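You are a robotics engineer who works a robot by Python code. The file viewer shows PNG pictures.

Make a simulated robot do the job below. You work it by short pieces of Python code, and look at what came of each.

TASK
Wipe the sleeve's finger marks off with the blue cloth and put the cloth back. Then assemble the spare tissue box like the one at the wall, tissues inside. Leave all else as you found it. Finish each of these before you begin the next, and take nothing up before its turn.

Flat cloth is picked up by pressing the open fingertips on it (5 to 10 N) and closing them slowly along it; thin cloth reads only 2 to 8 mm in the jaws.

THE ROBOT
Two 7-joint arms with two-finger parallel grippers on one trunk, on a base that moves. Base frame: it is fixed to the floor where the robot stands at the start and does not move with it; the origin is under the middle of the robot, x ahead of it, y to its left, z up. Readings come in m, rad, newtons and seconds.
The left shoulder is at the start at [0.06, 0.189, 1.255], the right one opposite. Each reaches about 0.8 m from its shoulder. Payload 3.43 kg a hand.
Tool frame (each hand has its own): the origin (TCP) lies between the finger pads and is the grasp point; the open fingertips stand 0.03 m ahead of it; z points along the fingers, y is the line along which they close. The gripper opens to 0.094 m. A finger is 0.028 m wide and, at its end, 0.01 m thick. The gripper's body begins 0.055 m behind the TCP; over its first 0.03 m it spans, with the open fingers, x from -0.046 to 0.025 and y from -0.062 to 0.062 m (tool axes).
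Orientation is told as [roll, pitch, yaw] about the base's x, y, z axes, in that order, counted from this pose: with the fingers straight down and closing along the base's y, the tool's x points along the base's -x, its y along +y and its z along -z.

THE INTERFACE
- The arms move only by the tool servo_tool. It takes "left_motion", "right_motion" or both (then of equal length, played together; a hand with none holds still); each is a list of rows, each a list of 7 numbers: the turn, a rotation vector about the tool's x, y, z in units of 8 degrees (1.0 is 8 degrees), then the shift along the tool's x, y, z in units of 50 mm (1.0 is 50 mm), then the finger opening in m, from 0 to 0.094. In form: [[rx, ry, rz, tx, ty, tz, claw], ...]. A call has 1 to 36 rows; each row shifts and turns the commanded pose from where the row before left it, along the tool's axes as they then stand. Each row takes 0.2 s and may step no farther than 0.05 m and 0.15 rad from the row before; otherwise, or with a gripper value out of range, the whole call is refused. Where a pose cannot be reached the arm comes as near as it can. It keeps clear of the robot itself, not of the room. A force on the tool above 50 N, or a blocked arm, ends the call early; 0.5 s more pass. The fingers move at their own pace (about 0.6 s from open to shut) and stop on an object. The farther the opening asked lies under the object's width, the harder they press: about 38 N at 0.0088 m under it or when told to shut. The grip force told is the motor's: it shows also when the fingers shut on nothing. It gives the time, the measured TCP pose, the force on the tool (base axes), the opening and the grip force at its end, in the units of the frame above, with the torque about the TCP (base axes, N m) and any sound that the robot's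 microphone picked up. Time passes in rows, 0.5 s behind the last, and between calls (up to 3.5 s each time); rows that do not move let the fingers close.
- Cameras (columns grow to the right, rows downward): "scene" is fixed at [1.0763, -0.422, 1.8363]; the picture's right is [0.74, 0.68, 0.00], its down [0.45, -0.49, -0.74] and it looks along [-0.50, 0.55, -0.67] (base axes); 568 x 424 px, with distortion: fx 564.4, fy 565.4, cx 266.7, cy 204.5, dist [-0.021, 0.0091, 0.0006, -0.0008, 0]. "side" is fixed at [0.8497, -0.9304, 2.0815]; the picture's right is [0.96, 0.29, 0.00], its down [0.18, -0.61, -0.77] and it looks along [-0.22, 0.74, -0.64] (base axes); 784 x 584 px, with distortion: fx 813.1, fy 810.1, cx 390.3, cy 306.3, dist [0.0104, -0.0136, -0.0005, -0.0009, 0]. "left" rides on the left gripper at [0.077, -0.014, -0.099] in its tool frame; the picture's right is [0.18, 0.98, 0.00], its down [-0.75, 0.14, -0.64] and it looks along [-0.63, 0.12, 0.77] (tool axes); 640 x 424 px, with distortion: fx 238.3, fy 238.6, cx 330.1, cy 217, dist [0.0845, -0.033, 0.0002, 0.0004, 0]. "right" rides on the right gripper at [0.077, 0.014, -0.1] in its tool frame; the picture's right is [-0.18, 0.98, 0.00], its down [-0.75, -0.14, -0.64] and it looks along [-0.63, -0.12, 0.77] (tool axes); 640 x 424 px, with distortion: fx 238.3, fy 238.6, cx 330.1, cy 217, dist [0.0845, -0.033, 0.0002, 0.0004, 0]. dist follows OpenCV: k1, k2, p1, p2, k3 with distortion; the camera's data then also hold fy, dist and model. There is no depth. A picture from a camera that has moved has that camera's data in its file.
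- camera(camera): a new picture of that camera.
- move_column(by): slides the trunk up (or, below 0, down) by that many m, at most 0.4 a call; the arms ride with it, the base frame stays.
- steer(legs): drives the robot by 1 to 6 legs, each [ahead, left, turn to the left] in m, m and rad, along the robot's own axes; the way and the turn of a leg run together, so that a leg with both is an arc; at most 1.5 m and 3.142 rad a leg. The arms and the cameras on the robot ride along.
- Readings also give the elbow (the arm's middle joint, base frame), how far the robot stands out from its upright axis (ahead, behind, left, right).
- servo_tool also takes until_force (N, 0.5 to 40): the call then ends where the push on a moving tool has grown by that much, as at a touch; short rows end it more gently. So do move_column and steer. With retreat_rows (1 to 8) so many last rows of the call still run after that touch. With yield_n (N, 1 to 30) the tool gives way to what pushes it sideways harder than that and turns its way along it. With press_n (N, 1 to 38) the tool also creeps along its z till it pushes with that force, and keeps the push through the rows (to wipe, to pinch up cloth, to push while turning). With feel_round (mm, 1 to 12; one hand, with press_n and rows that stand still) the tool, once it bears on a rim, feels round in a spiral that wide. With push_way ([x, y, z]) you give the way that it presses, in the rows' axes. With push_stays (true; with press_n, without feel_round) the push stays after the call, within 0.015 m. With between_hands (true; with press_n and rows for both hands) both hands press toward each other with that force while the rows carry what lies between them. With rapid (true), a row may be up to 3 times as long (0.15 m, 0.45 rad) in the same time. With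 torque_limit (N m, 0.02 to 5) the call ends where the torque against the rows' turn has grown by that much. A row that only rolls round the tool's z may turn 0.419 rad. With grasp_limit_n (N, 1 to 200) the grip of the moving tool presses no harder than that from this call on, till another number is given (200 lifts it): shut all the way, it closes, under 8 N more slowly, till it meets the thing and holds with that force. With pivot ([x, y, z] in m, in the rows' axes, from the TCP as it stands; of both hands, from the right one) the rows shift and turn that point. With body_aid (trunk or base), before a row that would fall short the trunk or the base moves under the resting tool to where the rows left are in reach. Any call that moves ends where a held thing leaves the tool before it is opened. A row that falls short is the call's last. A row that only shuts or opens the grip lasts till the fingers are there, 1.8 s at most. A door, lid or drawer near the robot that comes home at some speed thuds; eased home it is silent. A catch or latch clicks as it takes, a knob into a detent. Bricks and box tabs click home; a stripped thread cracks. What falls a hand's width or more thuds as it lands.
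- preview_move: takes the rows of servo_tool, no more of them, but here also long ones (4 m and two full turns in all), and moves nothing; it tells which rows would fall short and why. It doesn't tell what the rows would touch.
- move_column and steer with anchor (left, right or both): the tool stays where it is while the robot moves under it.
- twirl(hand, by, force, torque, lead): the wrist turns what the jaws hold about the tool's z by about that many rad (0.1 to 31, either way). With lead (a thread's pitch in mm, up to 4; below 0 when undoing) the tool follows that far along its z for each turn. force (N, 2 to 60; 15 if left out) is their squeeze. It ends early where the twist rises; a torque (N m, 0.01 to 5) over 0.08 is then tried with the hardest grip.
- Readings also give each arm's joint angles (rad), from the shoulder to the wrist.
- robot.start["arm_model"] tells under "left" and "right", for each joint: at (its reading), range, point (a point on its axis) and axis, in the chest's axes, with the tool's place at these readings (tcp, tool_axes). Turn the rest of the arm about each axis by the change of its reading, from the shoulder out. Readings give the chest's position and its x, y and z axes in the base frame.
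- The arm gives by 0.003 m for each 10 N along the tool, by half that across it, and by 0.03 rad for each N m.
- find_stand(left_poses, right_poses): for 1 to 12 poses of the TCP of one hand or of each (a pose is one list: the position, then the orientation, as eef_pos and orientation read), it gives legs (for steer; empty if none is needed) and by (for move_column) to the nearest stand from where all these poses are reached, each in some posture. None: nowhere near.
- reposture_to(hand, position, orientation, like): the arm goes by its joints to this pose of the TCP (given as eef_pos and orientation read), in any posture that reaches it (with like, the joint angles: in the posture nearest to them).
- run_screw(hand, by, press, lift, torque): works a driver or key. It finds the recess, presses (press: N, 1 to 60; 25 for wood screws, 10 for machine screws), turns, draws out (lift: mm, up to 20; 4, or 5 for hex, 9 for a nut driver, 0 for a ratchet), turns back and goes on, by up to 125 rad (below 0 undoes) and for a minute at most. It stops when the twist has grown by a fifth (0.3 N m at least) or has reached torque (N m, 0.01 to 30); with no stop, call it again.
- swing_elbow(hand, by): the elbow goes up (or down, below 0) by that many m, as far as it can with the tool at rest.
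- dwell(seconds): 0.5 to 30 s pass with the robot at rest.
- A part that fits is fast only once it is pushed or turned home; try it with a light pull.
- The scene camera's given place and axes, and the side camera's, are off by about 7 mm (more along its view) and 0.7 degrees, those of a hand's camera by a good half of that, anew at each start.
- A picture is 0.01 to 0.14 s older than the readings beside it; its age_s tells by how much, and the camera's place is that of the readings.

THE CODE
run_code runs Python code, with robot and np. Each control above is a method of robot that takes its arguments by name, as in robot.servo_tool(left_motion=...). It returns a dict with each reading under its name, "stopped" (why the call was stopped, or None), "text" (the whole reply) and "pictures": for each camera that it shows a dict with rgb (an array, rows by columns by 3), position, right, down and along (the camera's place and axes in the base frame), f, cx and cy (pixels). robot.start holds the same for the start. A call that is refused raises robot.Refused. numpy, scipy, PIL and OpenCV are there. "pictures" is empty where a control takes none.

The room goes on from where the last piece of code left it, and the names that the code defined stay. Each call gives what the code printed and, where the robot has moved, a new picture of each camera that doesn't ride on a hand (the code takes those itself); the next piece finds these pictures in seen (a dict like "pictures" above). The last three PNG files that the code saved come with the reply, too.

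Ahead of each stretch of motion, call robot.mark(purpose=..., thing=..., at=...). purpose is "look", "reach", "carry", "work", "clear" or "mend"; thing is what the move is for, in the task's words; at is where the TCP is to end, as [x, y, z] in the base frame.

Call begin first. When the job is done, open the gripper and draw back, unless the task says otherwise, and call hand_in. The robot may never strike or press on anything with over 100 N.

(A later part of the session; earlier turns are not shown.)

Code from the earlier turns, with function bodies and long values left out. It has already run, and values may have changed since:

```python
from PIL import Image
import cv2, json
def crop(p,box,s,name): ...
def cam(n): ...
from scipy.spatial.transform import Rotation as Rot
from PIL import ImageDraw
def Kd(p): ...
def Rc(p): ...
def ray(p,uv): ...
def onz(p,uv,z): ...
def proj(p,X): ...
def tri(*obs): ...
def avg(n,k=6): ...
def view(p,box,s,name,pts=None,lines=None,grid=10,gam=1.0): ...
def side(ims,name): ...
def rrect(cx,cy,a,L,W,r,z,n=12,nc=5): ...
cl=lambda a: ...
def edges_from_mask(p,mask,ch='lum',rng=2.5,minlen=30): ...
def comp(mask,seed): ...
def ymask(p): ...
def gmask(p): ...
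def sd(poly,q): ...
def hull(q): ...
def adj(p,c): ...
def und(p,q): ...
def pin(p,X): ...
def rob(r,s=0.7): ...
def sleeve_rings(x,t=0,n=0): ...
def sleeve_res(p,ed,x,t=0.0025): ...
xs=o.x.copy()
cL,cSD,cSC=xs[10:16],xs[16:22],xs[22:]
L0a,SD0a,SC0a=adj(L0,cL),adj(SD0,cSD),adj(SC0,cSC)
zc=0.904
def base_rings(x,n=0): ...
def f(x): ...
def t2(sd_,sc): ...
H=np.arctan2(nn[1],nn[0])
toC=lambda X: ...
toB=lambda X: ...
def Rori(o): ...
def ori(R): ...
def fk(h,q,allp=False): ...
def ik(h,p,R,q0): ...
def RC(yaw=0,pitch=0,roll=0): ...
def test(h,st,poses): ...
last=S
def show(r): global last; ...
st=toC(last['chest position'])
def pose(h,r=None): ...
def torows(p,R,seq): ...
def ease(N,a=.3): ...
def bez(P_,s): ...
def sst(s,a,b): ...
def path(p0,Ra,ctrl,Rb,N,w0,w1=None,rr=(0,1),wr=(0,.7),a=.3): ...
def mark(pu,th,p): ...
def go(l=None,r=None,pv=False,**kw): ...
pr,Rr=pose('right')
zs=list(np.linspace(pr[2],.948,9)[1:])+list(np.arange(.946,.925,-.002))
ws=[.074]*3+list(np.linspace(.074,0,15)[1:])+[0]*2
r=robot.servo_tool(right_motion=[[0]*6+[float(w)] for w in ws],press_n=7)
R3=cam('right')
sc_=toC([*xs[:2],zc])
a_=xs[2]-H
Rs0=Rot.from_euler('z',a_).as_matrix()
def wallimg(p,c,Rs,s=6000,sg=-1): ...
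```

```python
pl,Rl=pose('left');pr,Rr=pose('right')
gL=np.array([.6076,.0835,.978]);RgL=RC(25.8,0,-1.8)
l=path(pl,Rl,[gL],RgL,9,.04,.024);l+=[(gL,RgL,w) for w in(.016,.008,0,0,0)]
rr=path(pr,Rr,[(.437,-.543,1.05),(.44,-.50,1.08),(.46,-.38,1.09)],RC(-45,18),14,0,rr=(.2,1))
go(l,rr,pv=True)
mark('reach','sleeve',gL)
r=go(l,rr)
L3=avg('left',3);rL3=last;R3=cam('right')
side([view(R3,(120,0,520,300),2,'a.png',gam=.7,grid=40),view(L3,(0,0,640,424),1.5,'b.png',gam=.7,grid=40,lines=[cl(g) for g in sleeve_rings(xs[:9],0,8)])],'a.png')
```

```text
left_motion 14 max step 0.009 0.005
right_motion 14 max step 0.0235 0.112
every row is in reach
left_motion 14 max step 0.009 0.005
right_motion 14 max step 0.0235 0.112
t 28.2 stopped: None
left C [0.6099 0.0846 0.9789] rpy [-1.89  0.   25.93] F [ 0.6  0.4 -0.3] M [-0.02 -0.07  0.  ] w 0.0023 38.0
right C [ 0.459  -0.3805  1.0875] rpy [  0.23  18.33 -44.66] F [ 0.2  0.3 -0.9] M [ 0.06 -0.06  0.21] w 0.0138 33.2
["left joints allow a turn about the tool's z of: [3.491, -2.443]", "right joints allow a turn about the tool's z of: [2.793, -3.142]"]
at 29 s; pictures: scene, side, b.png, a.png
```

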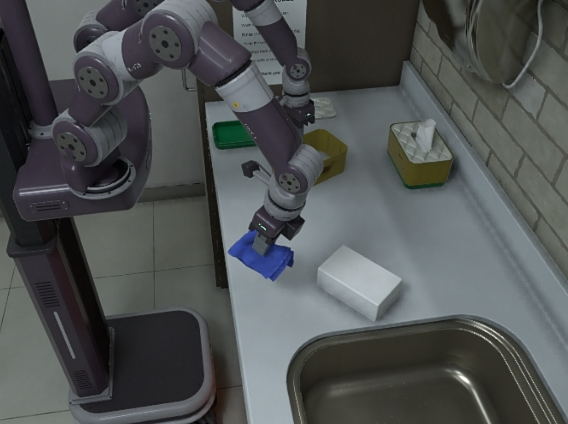

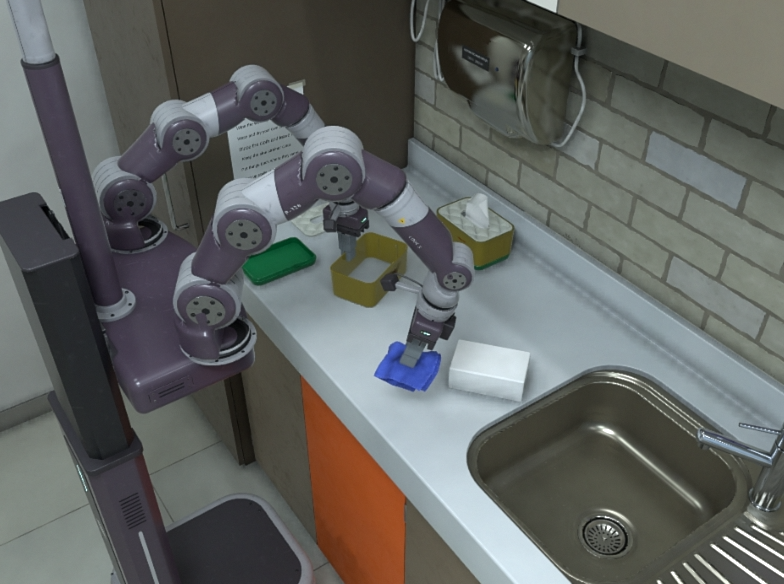

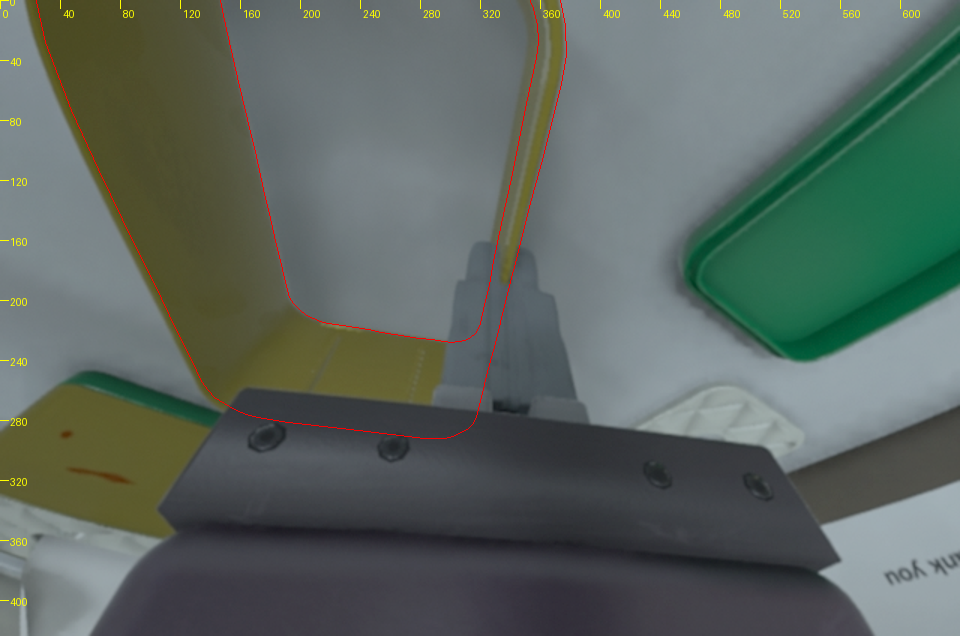

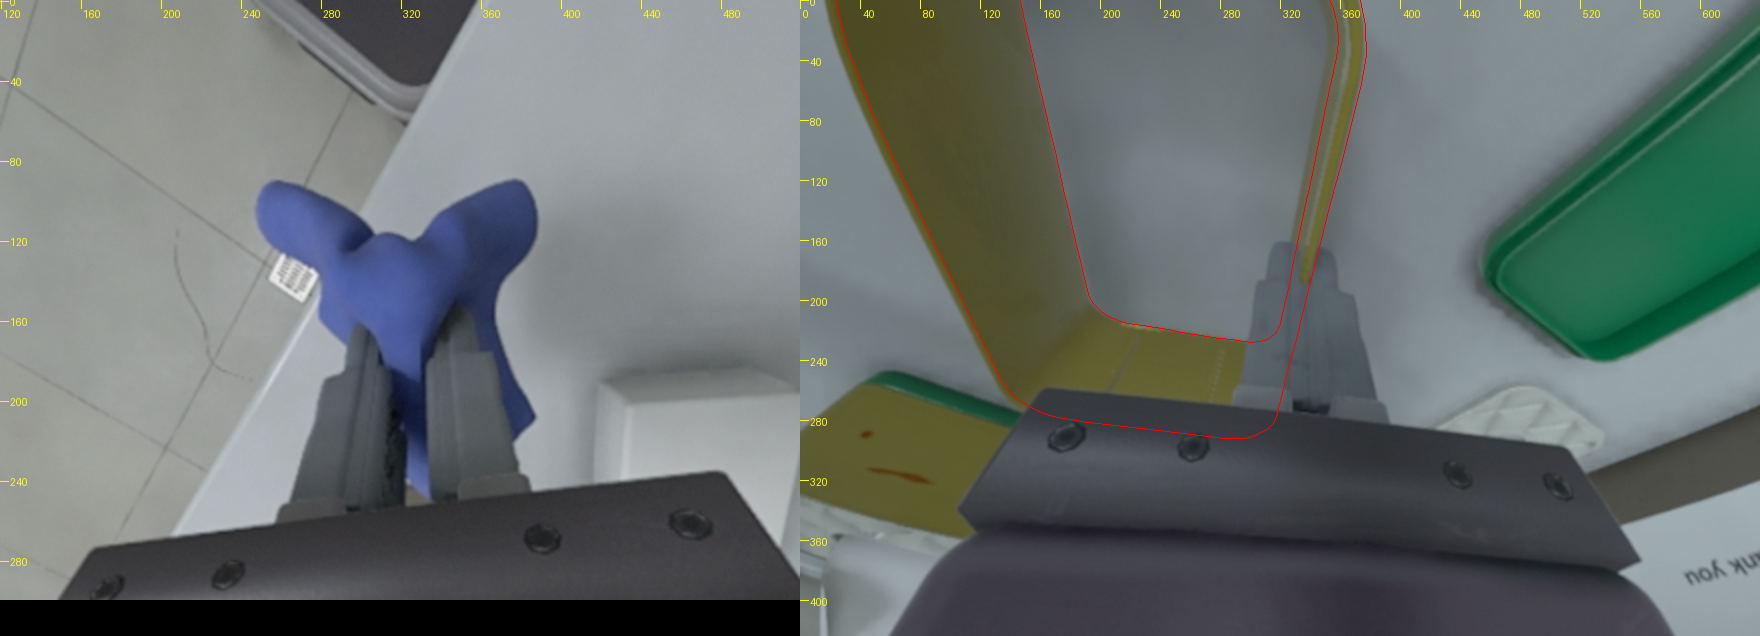

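```python
pl,Rl=pose('left');pr,Rr=pose('right')
sl_t=Rl.T@(sc_-pl);sl_R=Rl.T@Rs0;print(sl_t)
def sleeve_now(r=None):
    p,R=pose('left',r);return p+R@sl_t,R@sl_R
def tool_for_sleeve(c,Rs):
    R=Rs@sl_R.T;return np.array(c)-R@sl_t,R
Wm=np.array([0,-.0588,.040]);W=np.array([.525,-.03,1.04])
Rs=Rot.from_euler('xyz',[-43.8,0,0],degrees=True).as_matrix()
pL,RL=tool_for_sleeve(W-Rs@Wm,Rs);print(pL)
Rt=RC(-90,47);pre=W-Rt[:,2]*.075
l=path(pl,Rl,[pl+[0,0,.02],pL+[0,0,.015],pL],RL,12,0,rr=(.08,1));l+=[l[-1]]*3
rr=path(pr,Rr,[(.50,-.26,1.13),pre-Rt[:,2]*.06,pre],Rt,15,0,rr=(0,.9))
print('lowest',[round((rrect(0,0,0,.175,.115,.02,0)@(R@sl_R).T+p+R@sl_t)[:,2].min(),3) for p,R,w in l])
go(l,rr,pv=True)
mark('carry','blue cloth',pre)
r=go(l,rr)
R3=cam('right');c_,R_=sleeve_now()
view(R3,(0,0,640,424),2,'a.png',gam=.7,grid=40,pts=[toB(c_+R_@Wm)])
```

```text
[ 0.0026 -0.0546  0.0767]
[0.5275 0.0778 0.9849]
lowest [np.float64(0.906), np.float64(0.911), np.float64(0.914), np.float64(0.917), np.float64(0.919), np.float64(0.922), np.float64(0.925), np.float64(0.929), np.float64(0.932), np.float64(0.933), np.float64(0.932), np.float64(0.931), np.float64(0.931), np.float64(0.931), np.float64(0.931)]
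left_motion 15 max step 0.0098 0.127
right_motion 15 max step 0.0267 0.109
right hand would fall short: row 4, 5, 6, 7 (row 4: joint 6 at its end (1 is at the shoulder); short by 0.017 m and 0.052 rad; another posture of the arm reaches the last pose; with body_aid the robot looks for a place from which the rows are in reach)
left_motion 15 max step 0.0098 0.127
right_motion 15 max step 0.0267 0.109
t 29.9 stopped: None
left C [0.5892 0.0826 0.9921] rpy [-9.34  1.66 21.52] F [ 0.4 -0.3 -2. ] M [ 0.06  0.   -0.02] w 0.0023 38.0
right C [ 0.4744 -0.3382  1.0995] rpy [  1.09  21.66 -50.04] F [ 0.   0.3 -0.4] M [ 0.07 -0.02  0.27] w 0.0138 33.1
['right hand out of reach, approached as far as the arm can: row 4 (row 4: joint 6 at its end (1 is at the shoulder); short by 0.017 m and 0.052 rad)', "left joints allow a turn about the tool's z of: [3.142, -2.793]", "right joints allow a turn about the tool's z of: [2.618, -3.142]"]
at 31 s; pictures: scene, side, a.png
```

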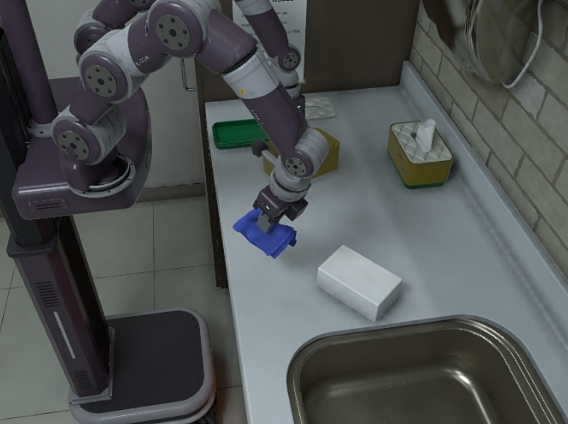

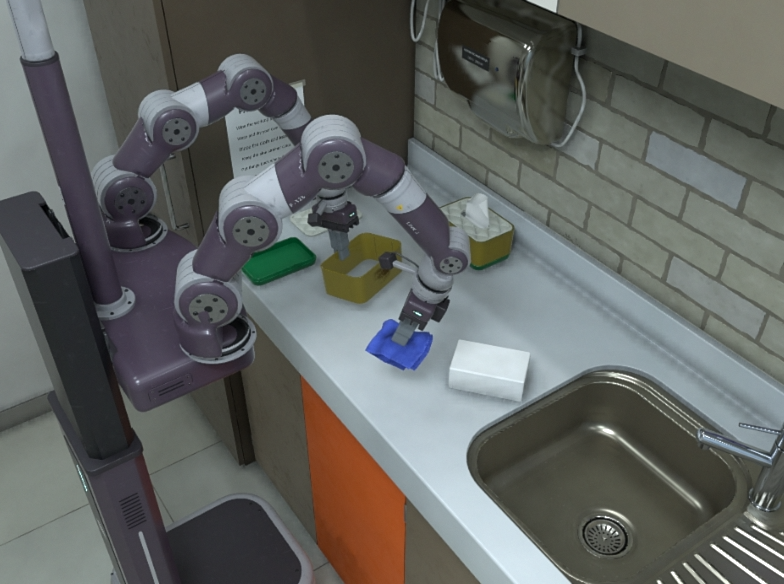

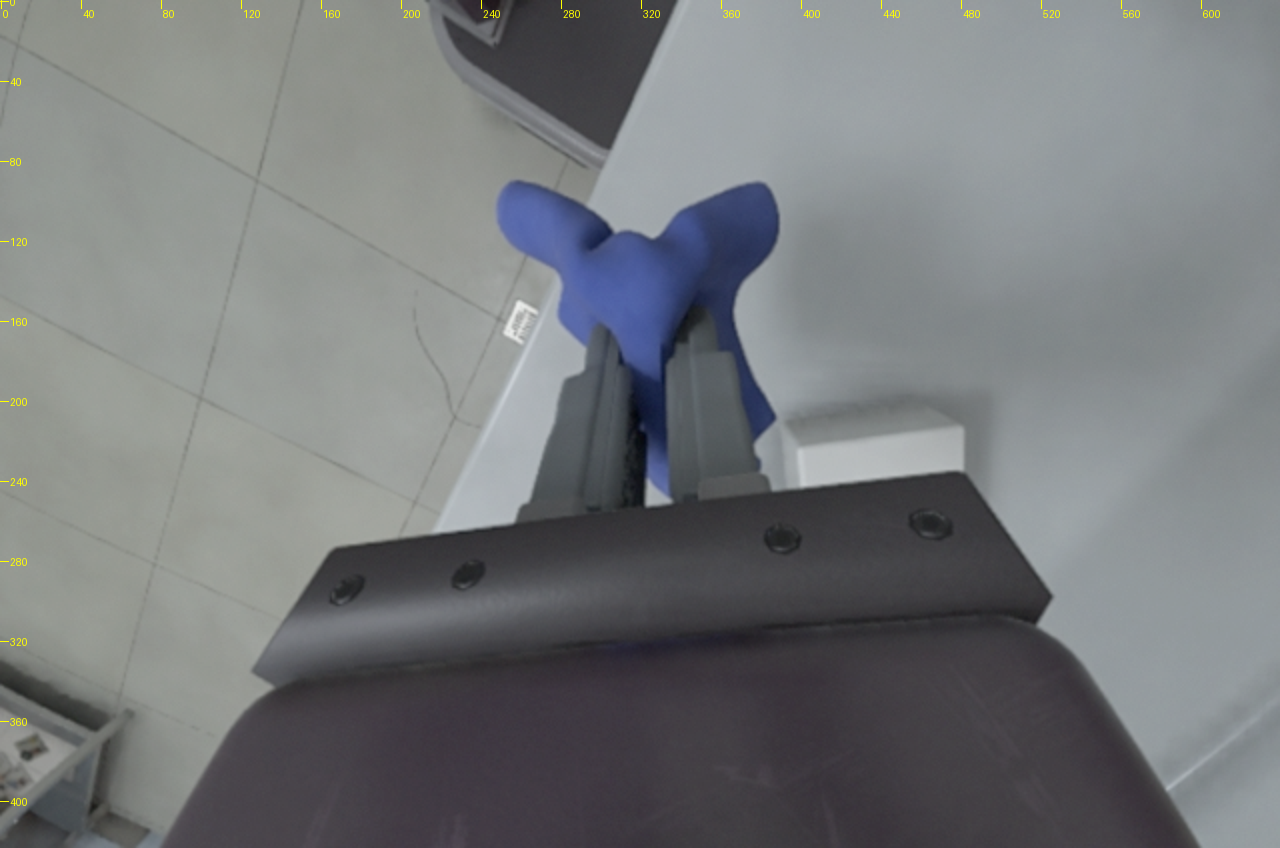

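```python
def go(l=None,r=None,pv=False,check=True,**kw):
    a={}
    if l is not None:a['left_motion']=torows(*pose('left'),l)
    if r is not None:a['right_motion']=torows(*pose('right'),r)
    for k,v in a.items():
        v=np.array(v);print(k,len(v),'max step',round(np.linalg.norm(v[:,3:6],axis=1).max()*.05,4),round(np.linalg.norm(v[:,:3],axis=1).max()*np.radians(8),3))
    if pv or check:
        t=robot.preview_move(**a)['text'];ok=t.startswith('every row is in reach')
        if pv: print(t);return ok
        if not ok: raise RuntimeError(t)
    res=robot.servo_tool(**a,**kw);show(res);return res
def rpy(R): return np.degrees(ori(R))
def bpath(p0,Ra,ctrl,octrl,N,w0,w1=None,wr=(0,.7),a=.3):
    # bezier in position and in roll/pitch/yaw (deg)
    w1=w0 if w1 is None else w1
    base=path(p0,Ra,ctrl,Ra,N,w0,w1,wr=wr,a=a);out=[]
    for (p,_,w),s in zip(base,ease(N,a)):
        out.append((p,Rori(np.radians(bez([rpy(Ra),*octrl],s))),w))
    return out
print(last['right_joint angles'])
pl,Rl=pose('left');pr,Rr=pose('right')
l=path(pl,Rl,[pL+[0,0,.015],pL],RL,11,0);l+=[l[-1]]*2
rr=bpath(pr,Rr,[(.48,-.24,1.11),pre-Rt[:,2]*.04,pre],[(0,22,-80),(0,36,-90),(0,47,-90)],13,0)
mark('carry','blue cloth',pre)
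r=go(l,rr)
print(r['left_joint angles'],r['right_joint angles'])
R3=cam('right');c_,R_=sleeve_now()
view(R3,(0,0,640,424),2,'a.png',gam=.7,grid=40,pts=[toB(c_+R_@Wm)])
```

```text
[0.468, 0.524, 0.22, 1.77, 0.201, 0.977, 0.276]
left_motion 13 max step 0.0077 0.084
right_motion 13 max step 0.0257 0.114
t 35.2 stopped: None
left C [0.5266 0.0766 0.9836] rpy [-45.78   0.    -0.19] F [-0.   0.5 -1. ] M [ 0.06 -0.01 -0.02] w 0.0023 37.8
right C [ 0.5247 -0.0858  1.0916] rpy [  0.52  46.81 -90.03] F [ 0.5 -0.3 -0.5] M [ 0.   -0.05  0.22] w 0.0136 30.9
["left joints allow a turn about the tool's z of: [1.92, -4.189]", "right joints allow a turn about the tool's z of: [2.443, -3.665]"]
[0.166, 0.675, 0.747, 1.414, 1.131, 0.894, -1.185] [0.052, 0.553, 0.335, 1.869, 1.21, 0.892, 0.489]
at 35 s; pictures: scene, side, a.png
```

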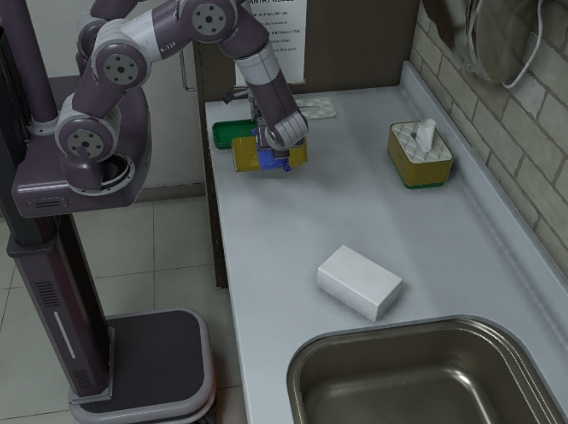

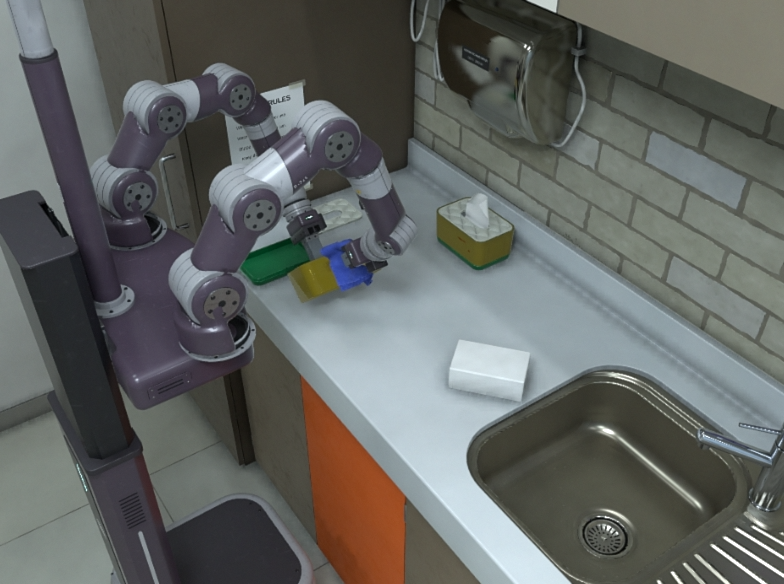

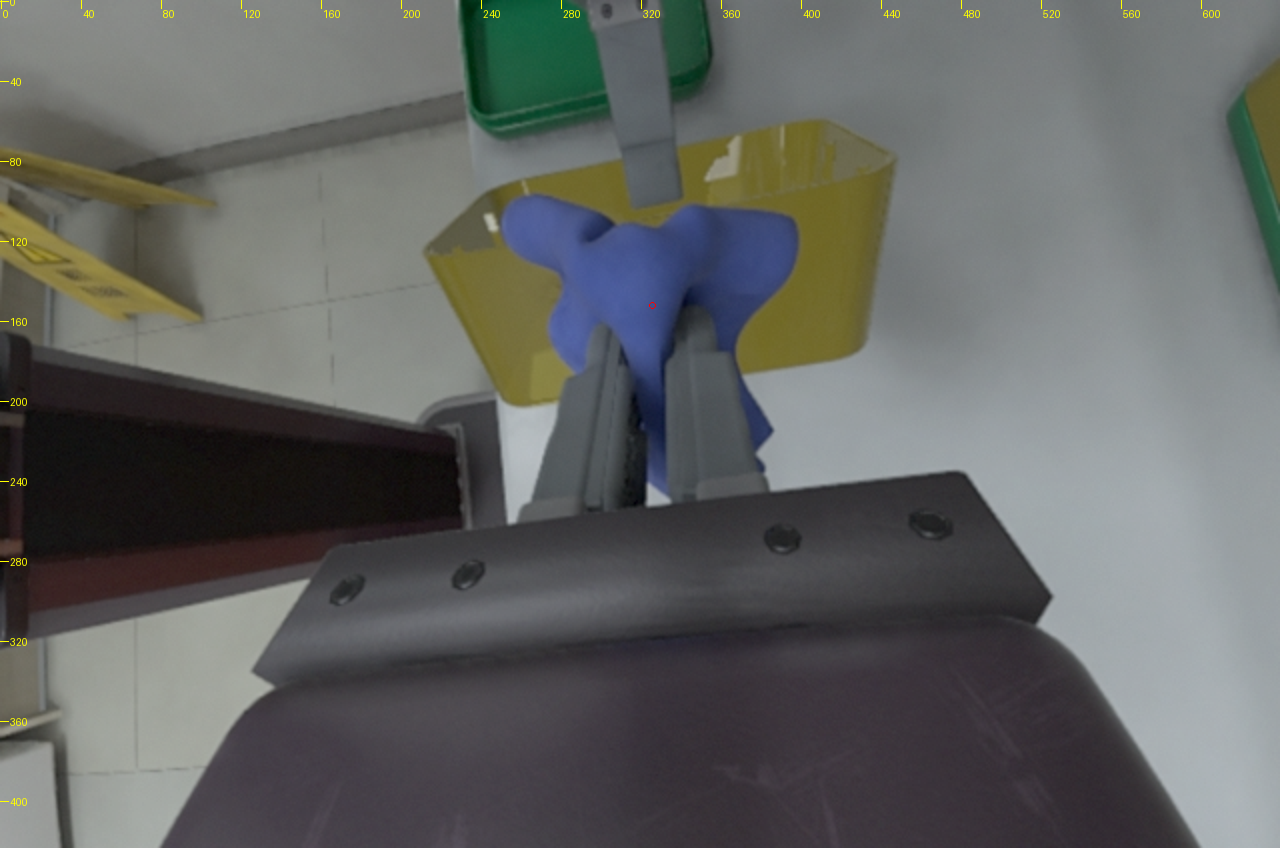

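```python
def tip_on_wall():
    c_,R_=sleeve_now();p,R=pose('right');return R_.T@(p+R[:,2]*.03-c_)
print(tip_on_wall())
pr,Rr=pose('right');c_,R_=sleeve_now()
tgt=c_+R_@[0,-.059,.047]-Rr[:,2]*.046
seq=[(pr+(tgt-pr)*s,Rr,0) for s in np.linspace(0,1,7)[1:]]+[(tgt+Rr[:,2]*d,Rr,0) for d in np.arange(.002,.019,.002)]
mark('work','finger marks on the sleeve',tgt+Rr[:,2]*.009)
r=go(r=seq,until_force=3.5);print(tip_on_wall())
R3=cam('right');L4=cam('left')
side([view(R3,(160,20,500,280),2.5,'a.png',gam=.7,grid=40),view(L4,(0,0,500,324),2,'a.png',gam=.7,grid=40)],'a.png')
```

```text
[ 0.0018 -0.1048  0.0405]
right_motion 15 max step 0.0051 0.0
t 37.2 stopped: stopped in row 7 (right hand): the force on the tool changed by as much as was asked; the commanded pose now lies on the row's line, as far along as the tool got
left C [0.5274 0.0772 0.9835] rpy [-45.78   0.    -0.19] F [-0.1  2.7 -1.8] M [ 0.04 -0.    0.  ] w 0.0023 38.1
right C [ 0.5223 -0.0615  1.0781] rpy [  0.52  46.7  -90.03] F [-1.1 -2.3  1.6] M [-0.06 -0.02  0.18] w 0.0135 30.6
["right joints allow a turn about the tool's z of: [2.618, -3.665]", "stopped in row 7 (right hand): the force on the tool changed by as much as was asked; the commanded pose now lies on the row's line, as far along as the tool got"]
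[-0.0015 -0.0784  0.0472]
at 37 s; pictures: scene, side, a.png
```

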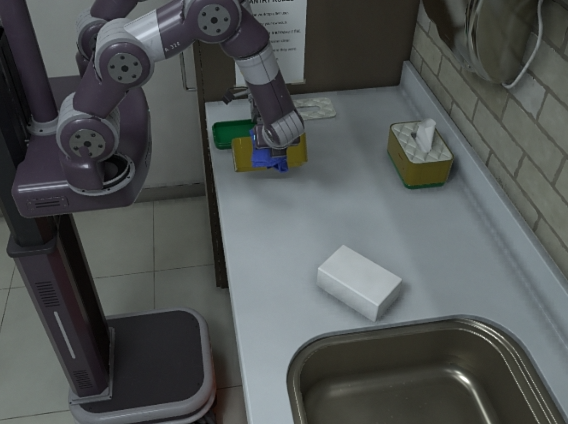

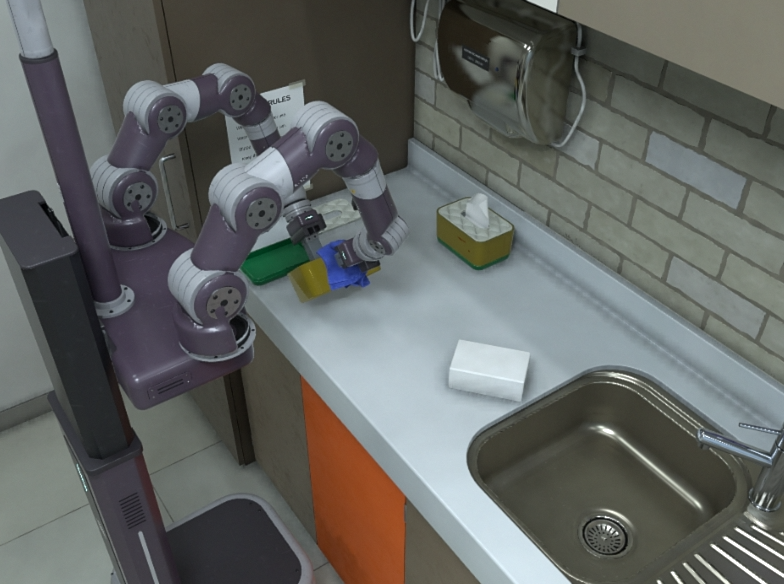

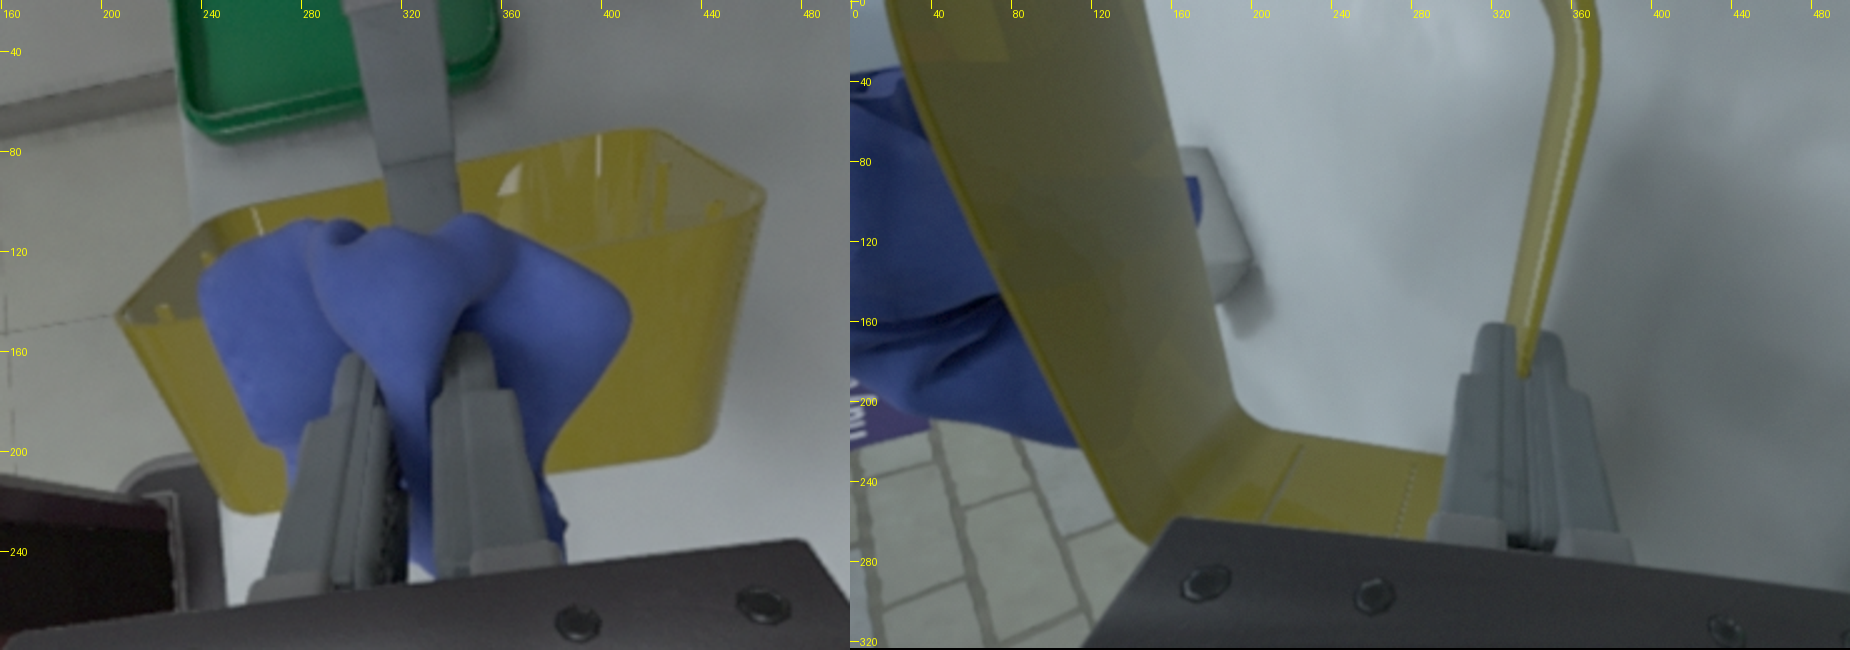

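```python
pr,Rr=pose('right');c_,R_=sleeve_now();t0=tip_on_wall()
seq=[(pr,Rr,0)]*2
for k in range(1,34):
    x=.002+.036*np.sin(2*np.pi*k/12);z=np.interp(k,[0,3,9,27,33],[t0[2],.050,.050,.031,.031])
    seq.append((pr+R_@[x-t0[0],0,z-t0[2]],Rr,0))
mark('work','finger marks on the sleeve',seq[-1][0])
r=go(r=seq,press_n=6);print(tip_on_wall())
R3=cam('right');L4=cam('left')
side([view(R3,(160,20,560,280),2.5,'a.png',gam=.7,grid=40),view(L4,(0,0,500,324),1.7,'a.png',gam=.7,grid=40)],'a.png')
```

```text
right_motion 35 max step 0.0215 0.0
t 44.7 stopped: None
left C [0.5277 0.0781 0.982 ] rpy [-45.66  -0.23  -0.42] F [ 1.1  5.1 -4.6] M [ 0.14 -0.11 -0.13] w 0.0023 38.2
right C [ 0.4899 -0.0662  1.0619] rpy [  0.52  46.98 -90.26] F [-0.5 -6.   2.6] M [-0.   -0.08  0.16] w 0.0135 30.8
["right joints allow a turn about the tool's z of: [2.793, -3.665]"]
[-0.0335 -0.0727  0.0331]
at 45 s; pictures: scene, side, a.png
```

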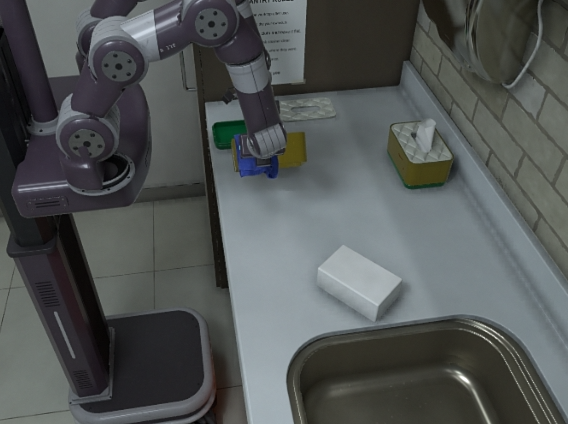

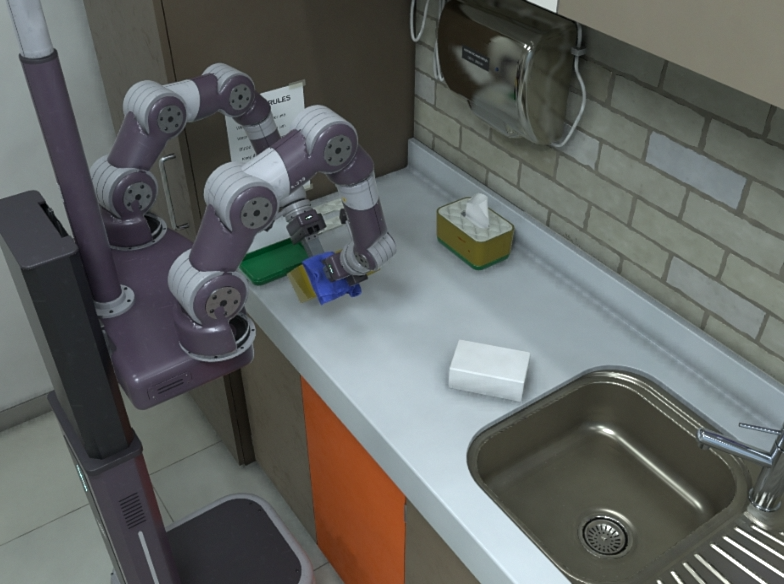

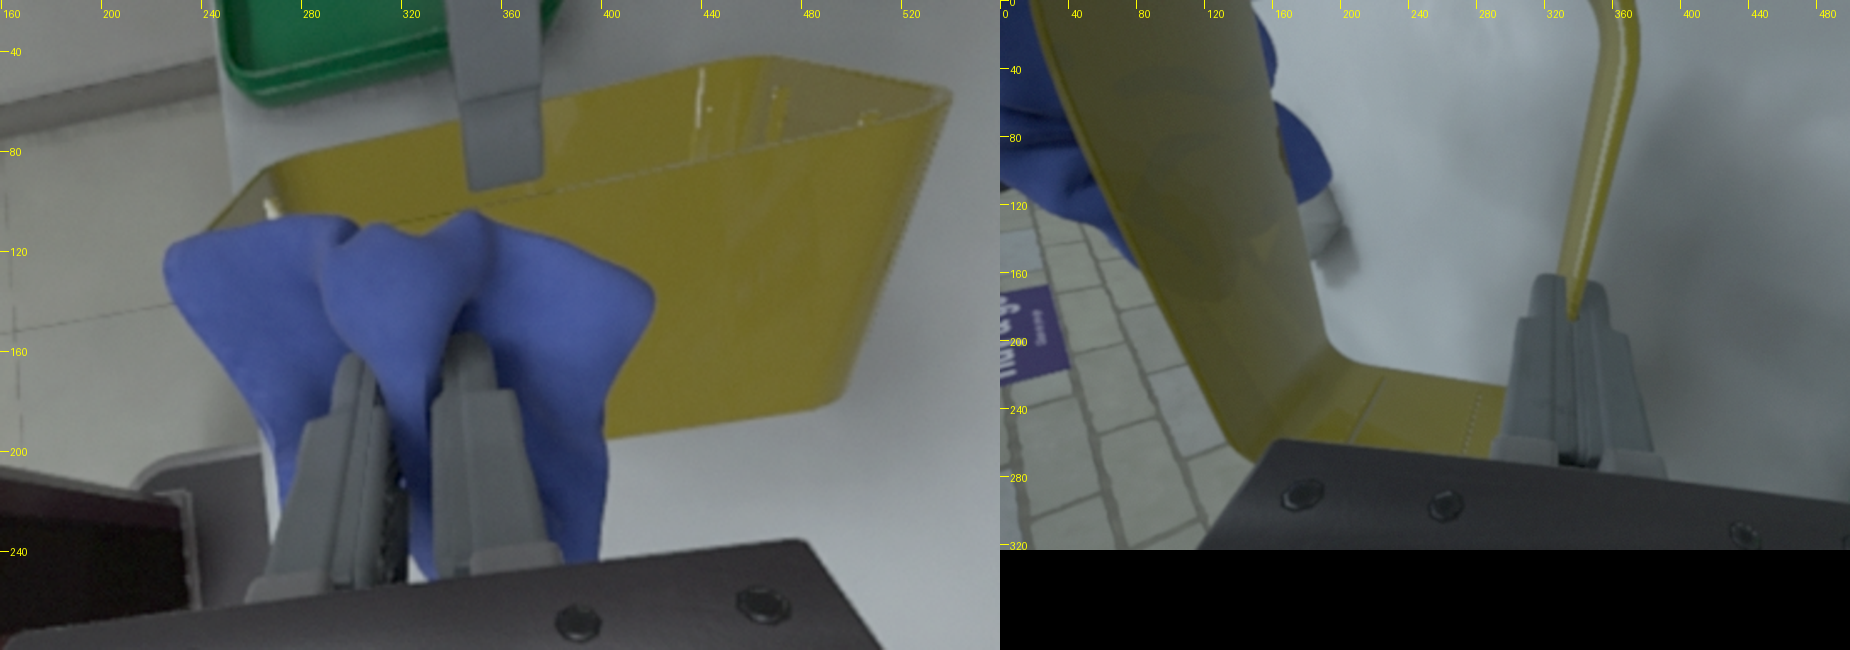

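```python
Ra_=avg('right',3);c_,R_=sleeve_now();im1=wallimg(Ra_,c_,R_,4500)
pr,Rr=pose('right');t0=tip_on_wall()
seq=path(pr,Rr,[pr+R_@[.01,0,.043-t0[2]],pr+R_@[.044-t0[0],0,.040-t0[2]]],Rr,8,0)
mark('work','finger marks on the sleeve',seq[-1][0])
r=go(r=seq,press_n=6);print(tip_on_wall())
Rb_=avg('right',3);c_,R_=sleeve_now();im2=wallimg(Rb_,c_,R_,4500)
side([im1,im2],'b.png')
view(Rb_,(100,20,500,280),3,'a.png',gam=.7,grid=40)
```

```text
right_motion 8 max step 0.0125 0.0
t 46.8 stopped: None
left C [0.5274 0.078  0.9818] rpy [-45.78   0.17   0.09] F [-0.5  4.6 -3.6] M [0.17 0.1  0.07] w 0.0023 38.0
right C [ 0.5681 -0.0633  1.0666] rpy [  0.4   46.98 -90.26] F [ 1.4 -5.3  2.8] M [-0.02 -0.04  0.12] w 0.0135 31.0
["right joints allow a turn about the tool's z of: [2.443, -3.665]"]
[ 0.0434 -0.0736  0.0385]
at 47 s; pictures: scene, side, b.png, a.png
```

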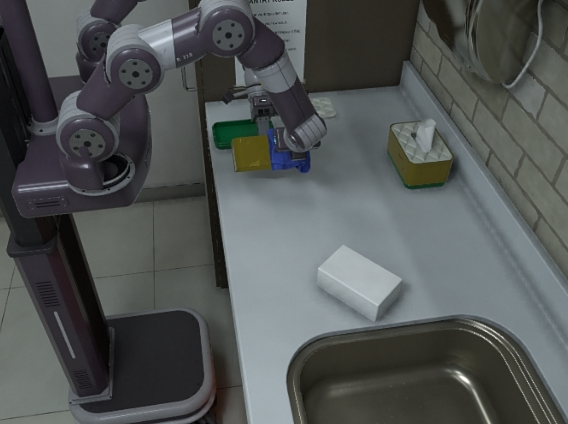

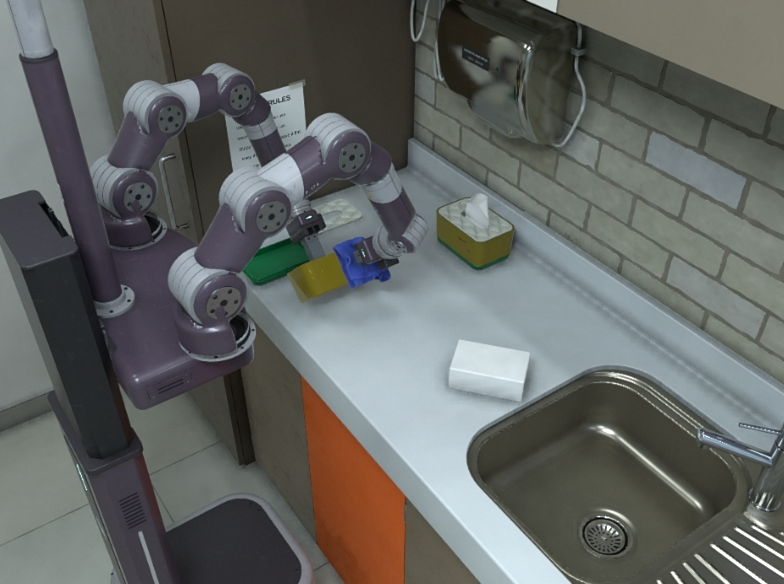

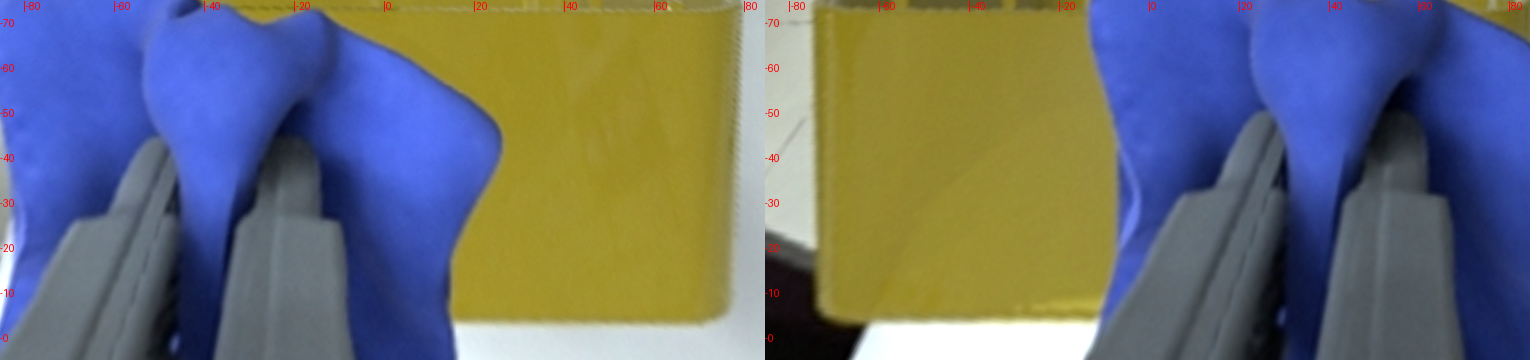

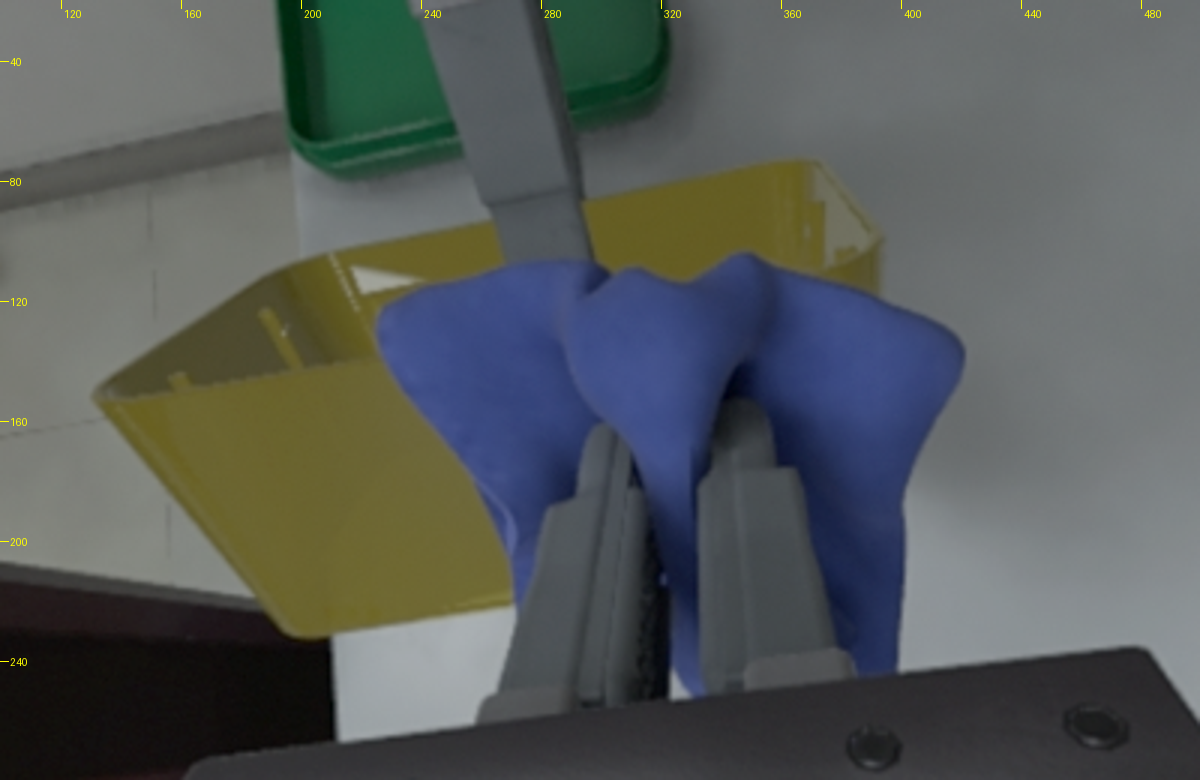

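```python
pr,Rr=pose('right');c_,R_=sleeve_now()
tg=np.array([.535,-.16,1.085])
seq=bpath(pr,Rr,[pr-Rr[:,2]*.035,tg],[(0,47,-90),(0,38,-88)],7,0)
mark('carry','blue cloth',tg)
r=go(r=seq)
Rc_=avg('right',4);rRc=last;c_,R_=sleeve_now();im2=wallimg(Rc_,c_,R_,6000);im2.save('b.png')
view(Rc_,(130,0,530,260),3,'a.png',gam=.7,grid=40)
```

```text
right_motion 7 max step 0.0193 0.045
t 48.8 stopped: None
left C [0.526  0.0778 0.9832] rpy [-45.78  -0.11  -0.31] F [ 0.7 -0.1 -1.2] M [ 0.06  0.01 -0.01] w 0.0023 38.1
right C [ 0.5376 -0.1588  1.0841] rpy [ -0.34  38.04 -88.03] F [-0.2 -0.5 -0.6] M [-0.02 -0.07  0.01] w 0.0135 30.8
["right joints allow a turn about the tool's z of: [2.269, -3.665]"]
at 49 s; pictures: scene, side, b.png, a.png
```

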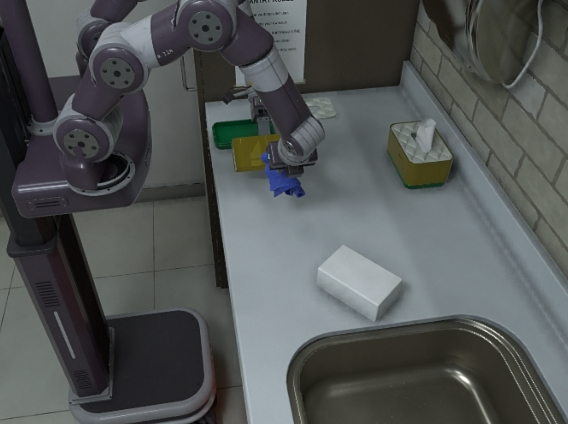

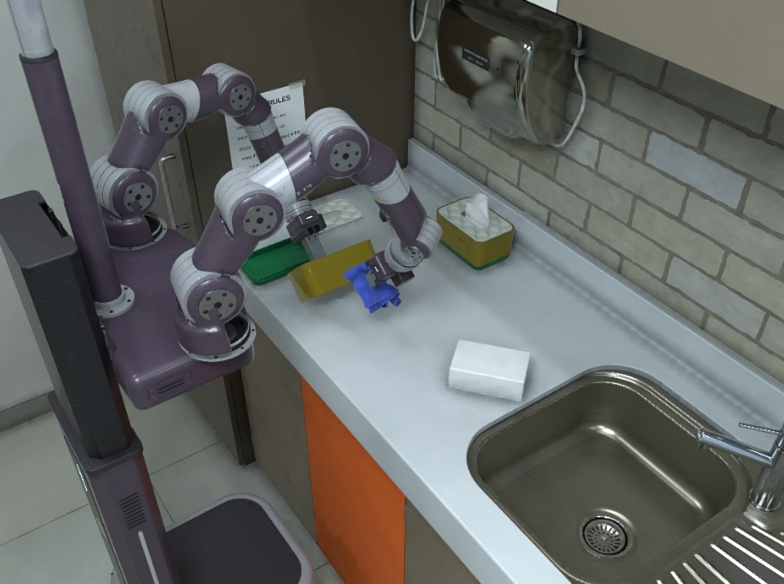

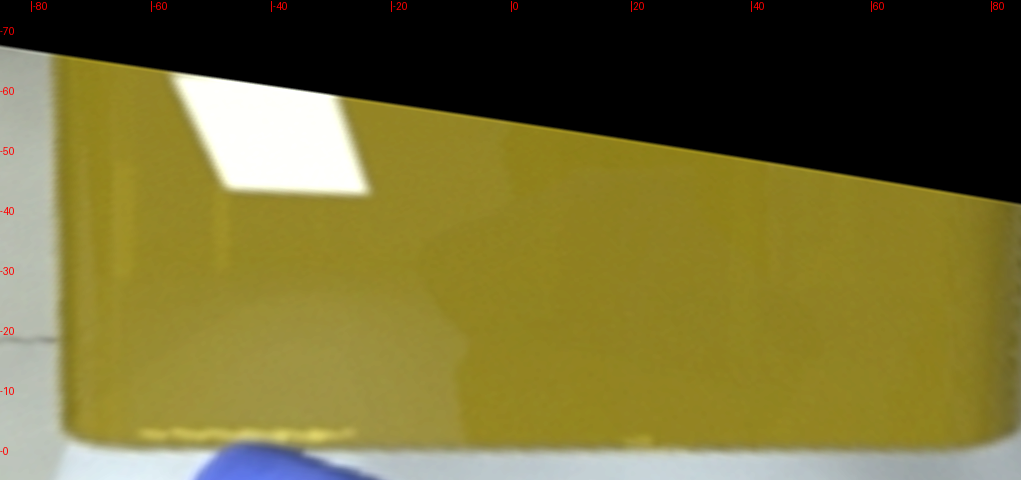

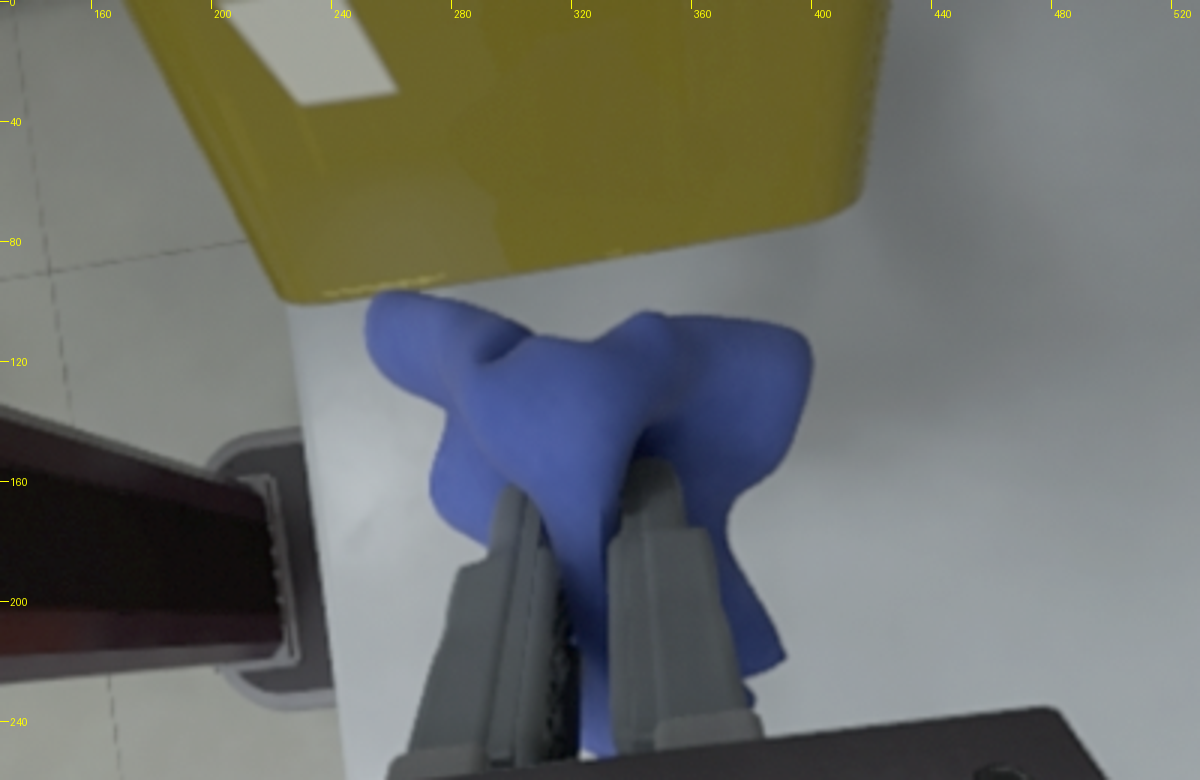

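```python
st=toC(last['chest position']);print(st)
def onn(p,uv,n):
    o,v=ray(p,uv);o,v=toC(o),toC(v);return o+v*(n-o[0])/v[0]
print('wall n',toC(onz(SD0a,(408,166),zc)),'upper cab',[onn(SD0a,q,n) for q in[(557,12),(783,108)] for n in(.68,.75)])
print('dispenser',[toC(tri((SD0a,a),(SC0a,b))[0]) for a,b in[((548,145),(500,85))]],onn(SD0a,(440,75),.86))
def spheres(h,q):
    p,R,J=fk(h,q,1);p=p+st;J=J+st;out=[]
    for a,b,rad in[(1,2,.065),(2,3,.065),(3,4,.06),(4,5,.045),(5,6,.045)]:
        out+=[(*(J[a]+(J[b]-J[a])*s),rad) for s in np.linspace(0,1,6)]
    for t,rad in[((0,.035,-.085),.04),((0,-.035,-.085),.04),((-.045,0,-.1),.035),((.077,.014*(1 if h=='right' else -1),-.1),.025),((0,0,0),.03)]:out.append((*(p+R@t),rad))
    if h=='left':
        for z in(0,.035,.07):out+=[(*(p+R@(sl_t+sl_R@x)),.002) for x in rrect(0,0,0,.18,.119,.02,z,4,3)]
    return np.array(out)
def gap(A,B):return (np.linalg.norm(A[:,None,:3]-B[None,:,:3],axis=2)-A[:,None,3]-B[None,:,3]).min()
qRs=[ik('right',np.array(p)-st,RC(),np.array([-.9,1.3,0,1,0,.9,.9])) for p in[(.4855,.218,.96),(.4855,.218,1.0),(.49,.12,1.02)]];print(qRs)
for p,R in[((.70,.31,1.15),RC(-15,-30)),((.71,.31,1.2),RC(-15,-38)),((.68,.31,1.22),RC(-10,-35)),((.71,.31,1.15),RC(-15,-28,8))]:
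    q,e,er=ik('left',np.array(p)-st,R,np.array([.3,.8,.3,1.2,0,.4,0]));A=spheres('left',q)
    c,Rs=p+R@sl_t,R@sl_R;fw=c+Rs@[.089,0,.035];v=toC(SC0a['position'])-fw
    print(q.round(2),round(e,4),'gap',[round(gap(A,spheres('right',x[0])),3) for x in qRs],'max u',(A[:,1]+A[:,3]).max().round(3),'max n',(A[:,0]+A[:,3]).max().round(3),'wrist',fk('left',q,1)[2][5]+st,'view',proj(SC0a,toB(fw)),(Rs[:,0]@v/np.linalg.norm(v)).round(2))
```

```text
[ 0.0993 -0.0316  1.2625]
wall n [1.0195 0.4204 0.904 ] upper cab [array([ 0.68  , -0.4107,  1.6589]), array([ 0.75  , -0.343 ,  1.6249]), array([ 0.68  , -0.7849,  1.6588]), array([ 0.75  , -0.7475,  1.6247])]
dispenser [array([ 1.0168, -0.1106,  1.2086])] [0.86   0.086  1.3389]
[(array([-0.9309,  1.3293, -0.0205,  0.9459, -0.    ,  0.8883,  0.9309]), np.float64(1.5504544509266244e-07), np.float64(7.636488105011739e-07)), (array([-0.9309,  1.237 , -0.0283,  1.0045, -0.    ,  0.9299,  0.9309]), np.float64(6.37978439466077e-08), np.float64(3.478490869588041e-07)), (array([-0.8002,  0.9134,  0.1091,  1.4392, -0.0003,  0.6814,  0.8004]), np.float64(1.072074870161001e-06), np.float64(6.915583954834732e-06))]
[ 0.39  0.56  0.44  1.18  0.56  0.6  -1.06] 0.0 gap [np.float64(0.045), np.float64(0.035), np.float64(0.085)] max u 0.395 max n 0.808 wrist [0.6009 0.3365 1.3275] view [[350.6559  43.3076]] 0.18
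[ 0.41  0.44  0.53  1.14  0.72  0.62 -1.18] 0.0 gap [np.float64(0.08), np.float64(0.06), np.float64(0.096)] max u 0.397 max n 0.819 wrist [0.5881 0.3427 1.3615] view [[356.0753  20.0217]] 0.21
[ 0.41  0.35  0.46  1.31  0.61  0.59 -1.02] 0.0 gap [np.float64(0.061), np.float64(0.05), np.float64(0.082)] max u 0.393 max n 0.792 wrist [0.5642 0.3304 1.3879] view [[347.3997  13.7937]] 0.14
[ 0.32  0.59  0.36  1.25  0.31  0.48 -0.79] 0.0 gap [np.float64(0.055), np.float64(0.052), np.float64(0.08)] max u 0.383 max n 0.82 wrist [0.6105 0.3071 1.3292] view [[355.3334  45.4983]] 0.16
at 49 s; pictures: none, as the robot has not moved
```

```python
pl,Rl=pose('left');pr,Rr=pose('right')
wait=np.array([.71,.295,1.19])
l=bpath(pl,Rl,[(.55,.12,1.07),(.64,.25,1.15),wait],[(-20,0,0),(5,-22,-10),(5,-36,-18)],17,0)
cp=np.array([.440,-.540,.975])
rr=bpath(pr,Rr,[(.47,-.30,1.07),(.44,-.54,1.09),cp],[(0,10,-70),(0,0,-3),(0,0,-3)],17,0)
mark('carry','blue cloth',(.44,-.54,.944))
r=go(l,rr)
SC1=adj(avg('scene',4),cSC);SD1=adj(avg('side',4),cSD);R3=cam('right')
side([view(SC1,(290,0,400,100),7,'a.png',gam=.6),view(R3,(120,20,520,300),2.4,'a.png',gam=.7,grid=40)],'a.png')
```

```text
left_motion 17 max step 0.0268 0.1
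right_motion 17 max step 0.033 0.163
Traceback (most recent call last):
  File "code27", line 8, in <module>
    r=go(l,rr)
  File "code21", line 12, in go
    res=robot.servo_tool(**a,**kw);show(res);return res
Refused: row 6 steps farther than a row can; nothing moved
at 49 s; pictures: scene, side
```

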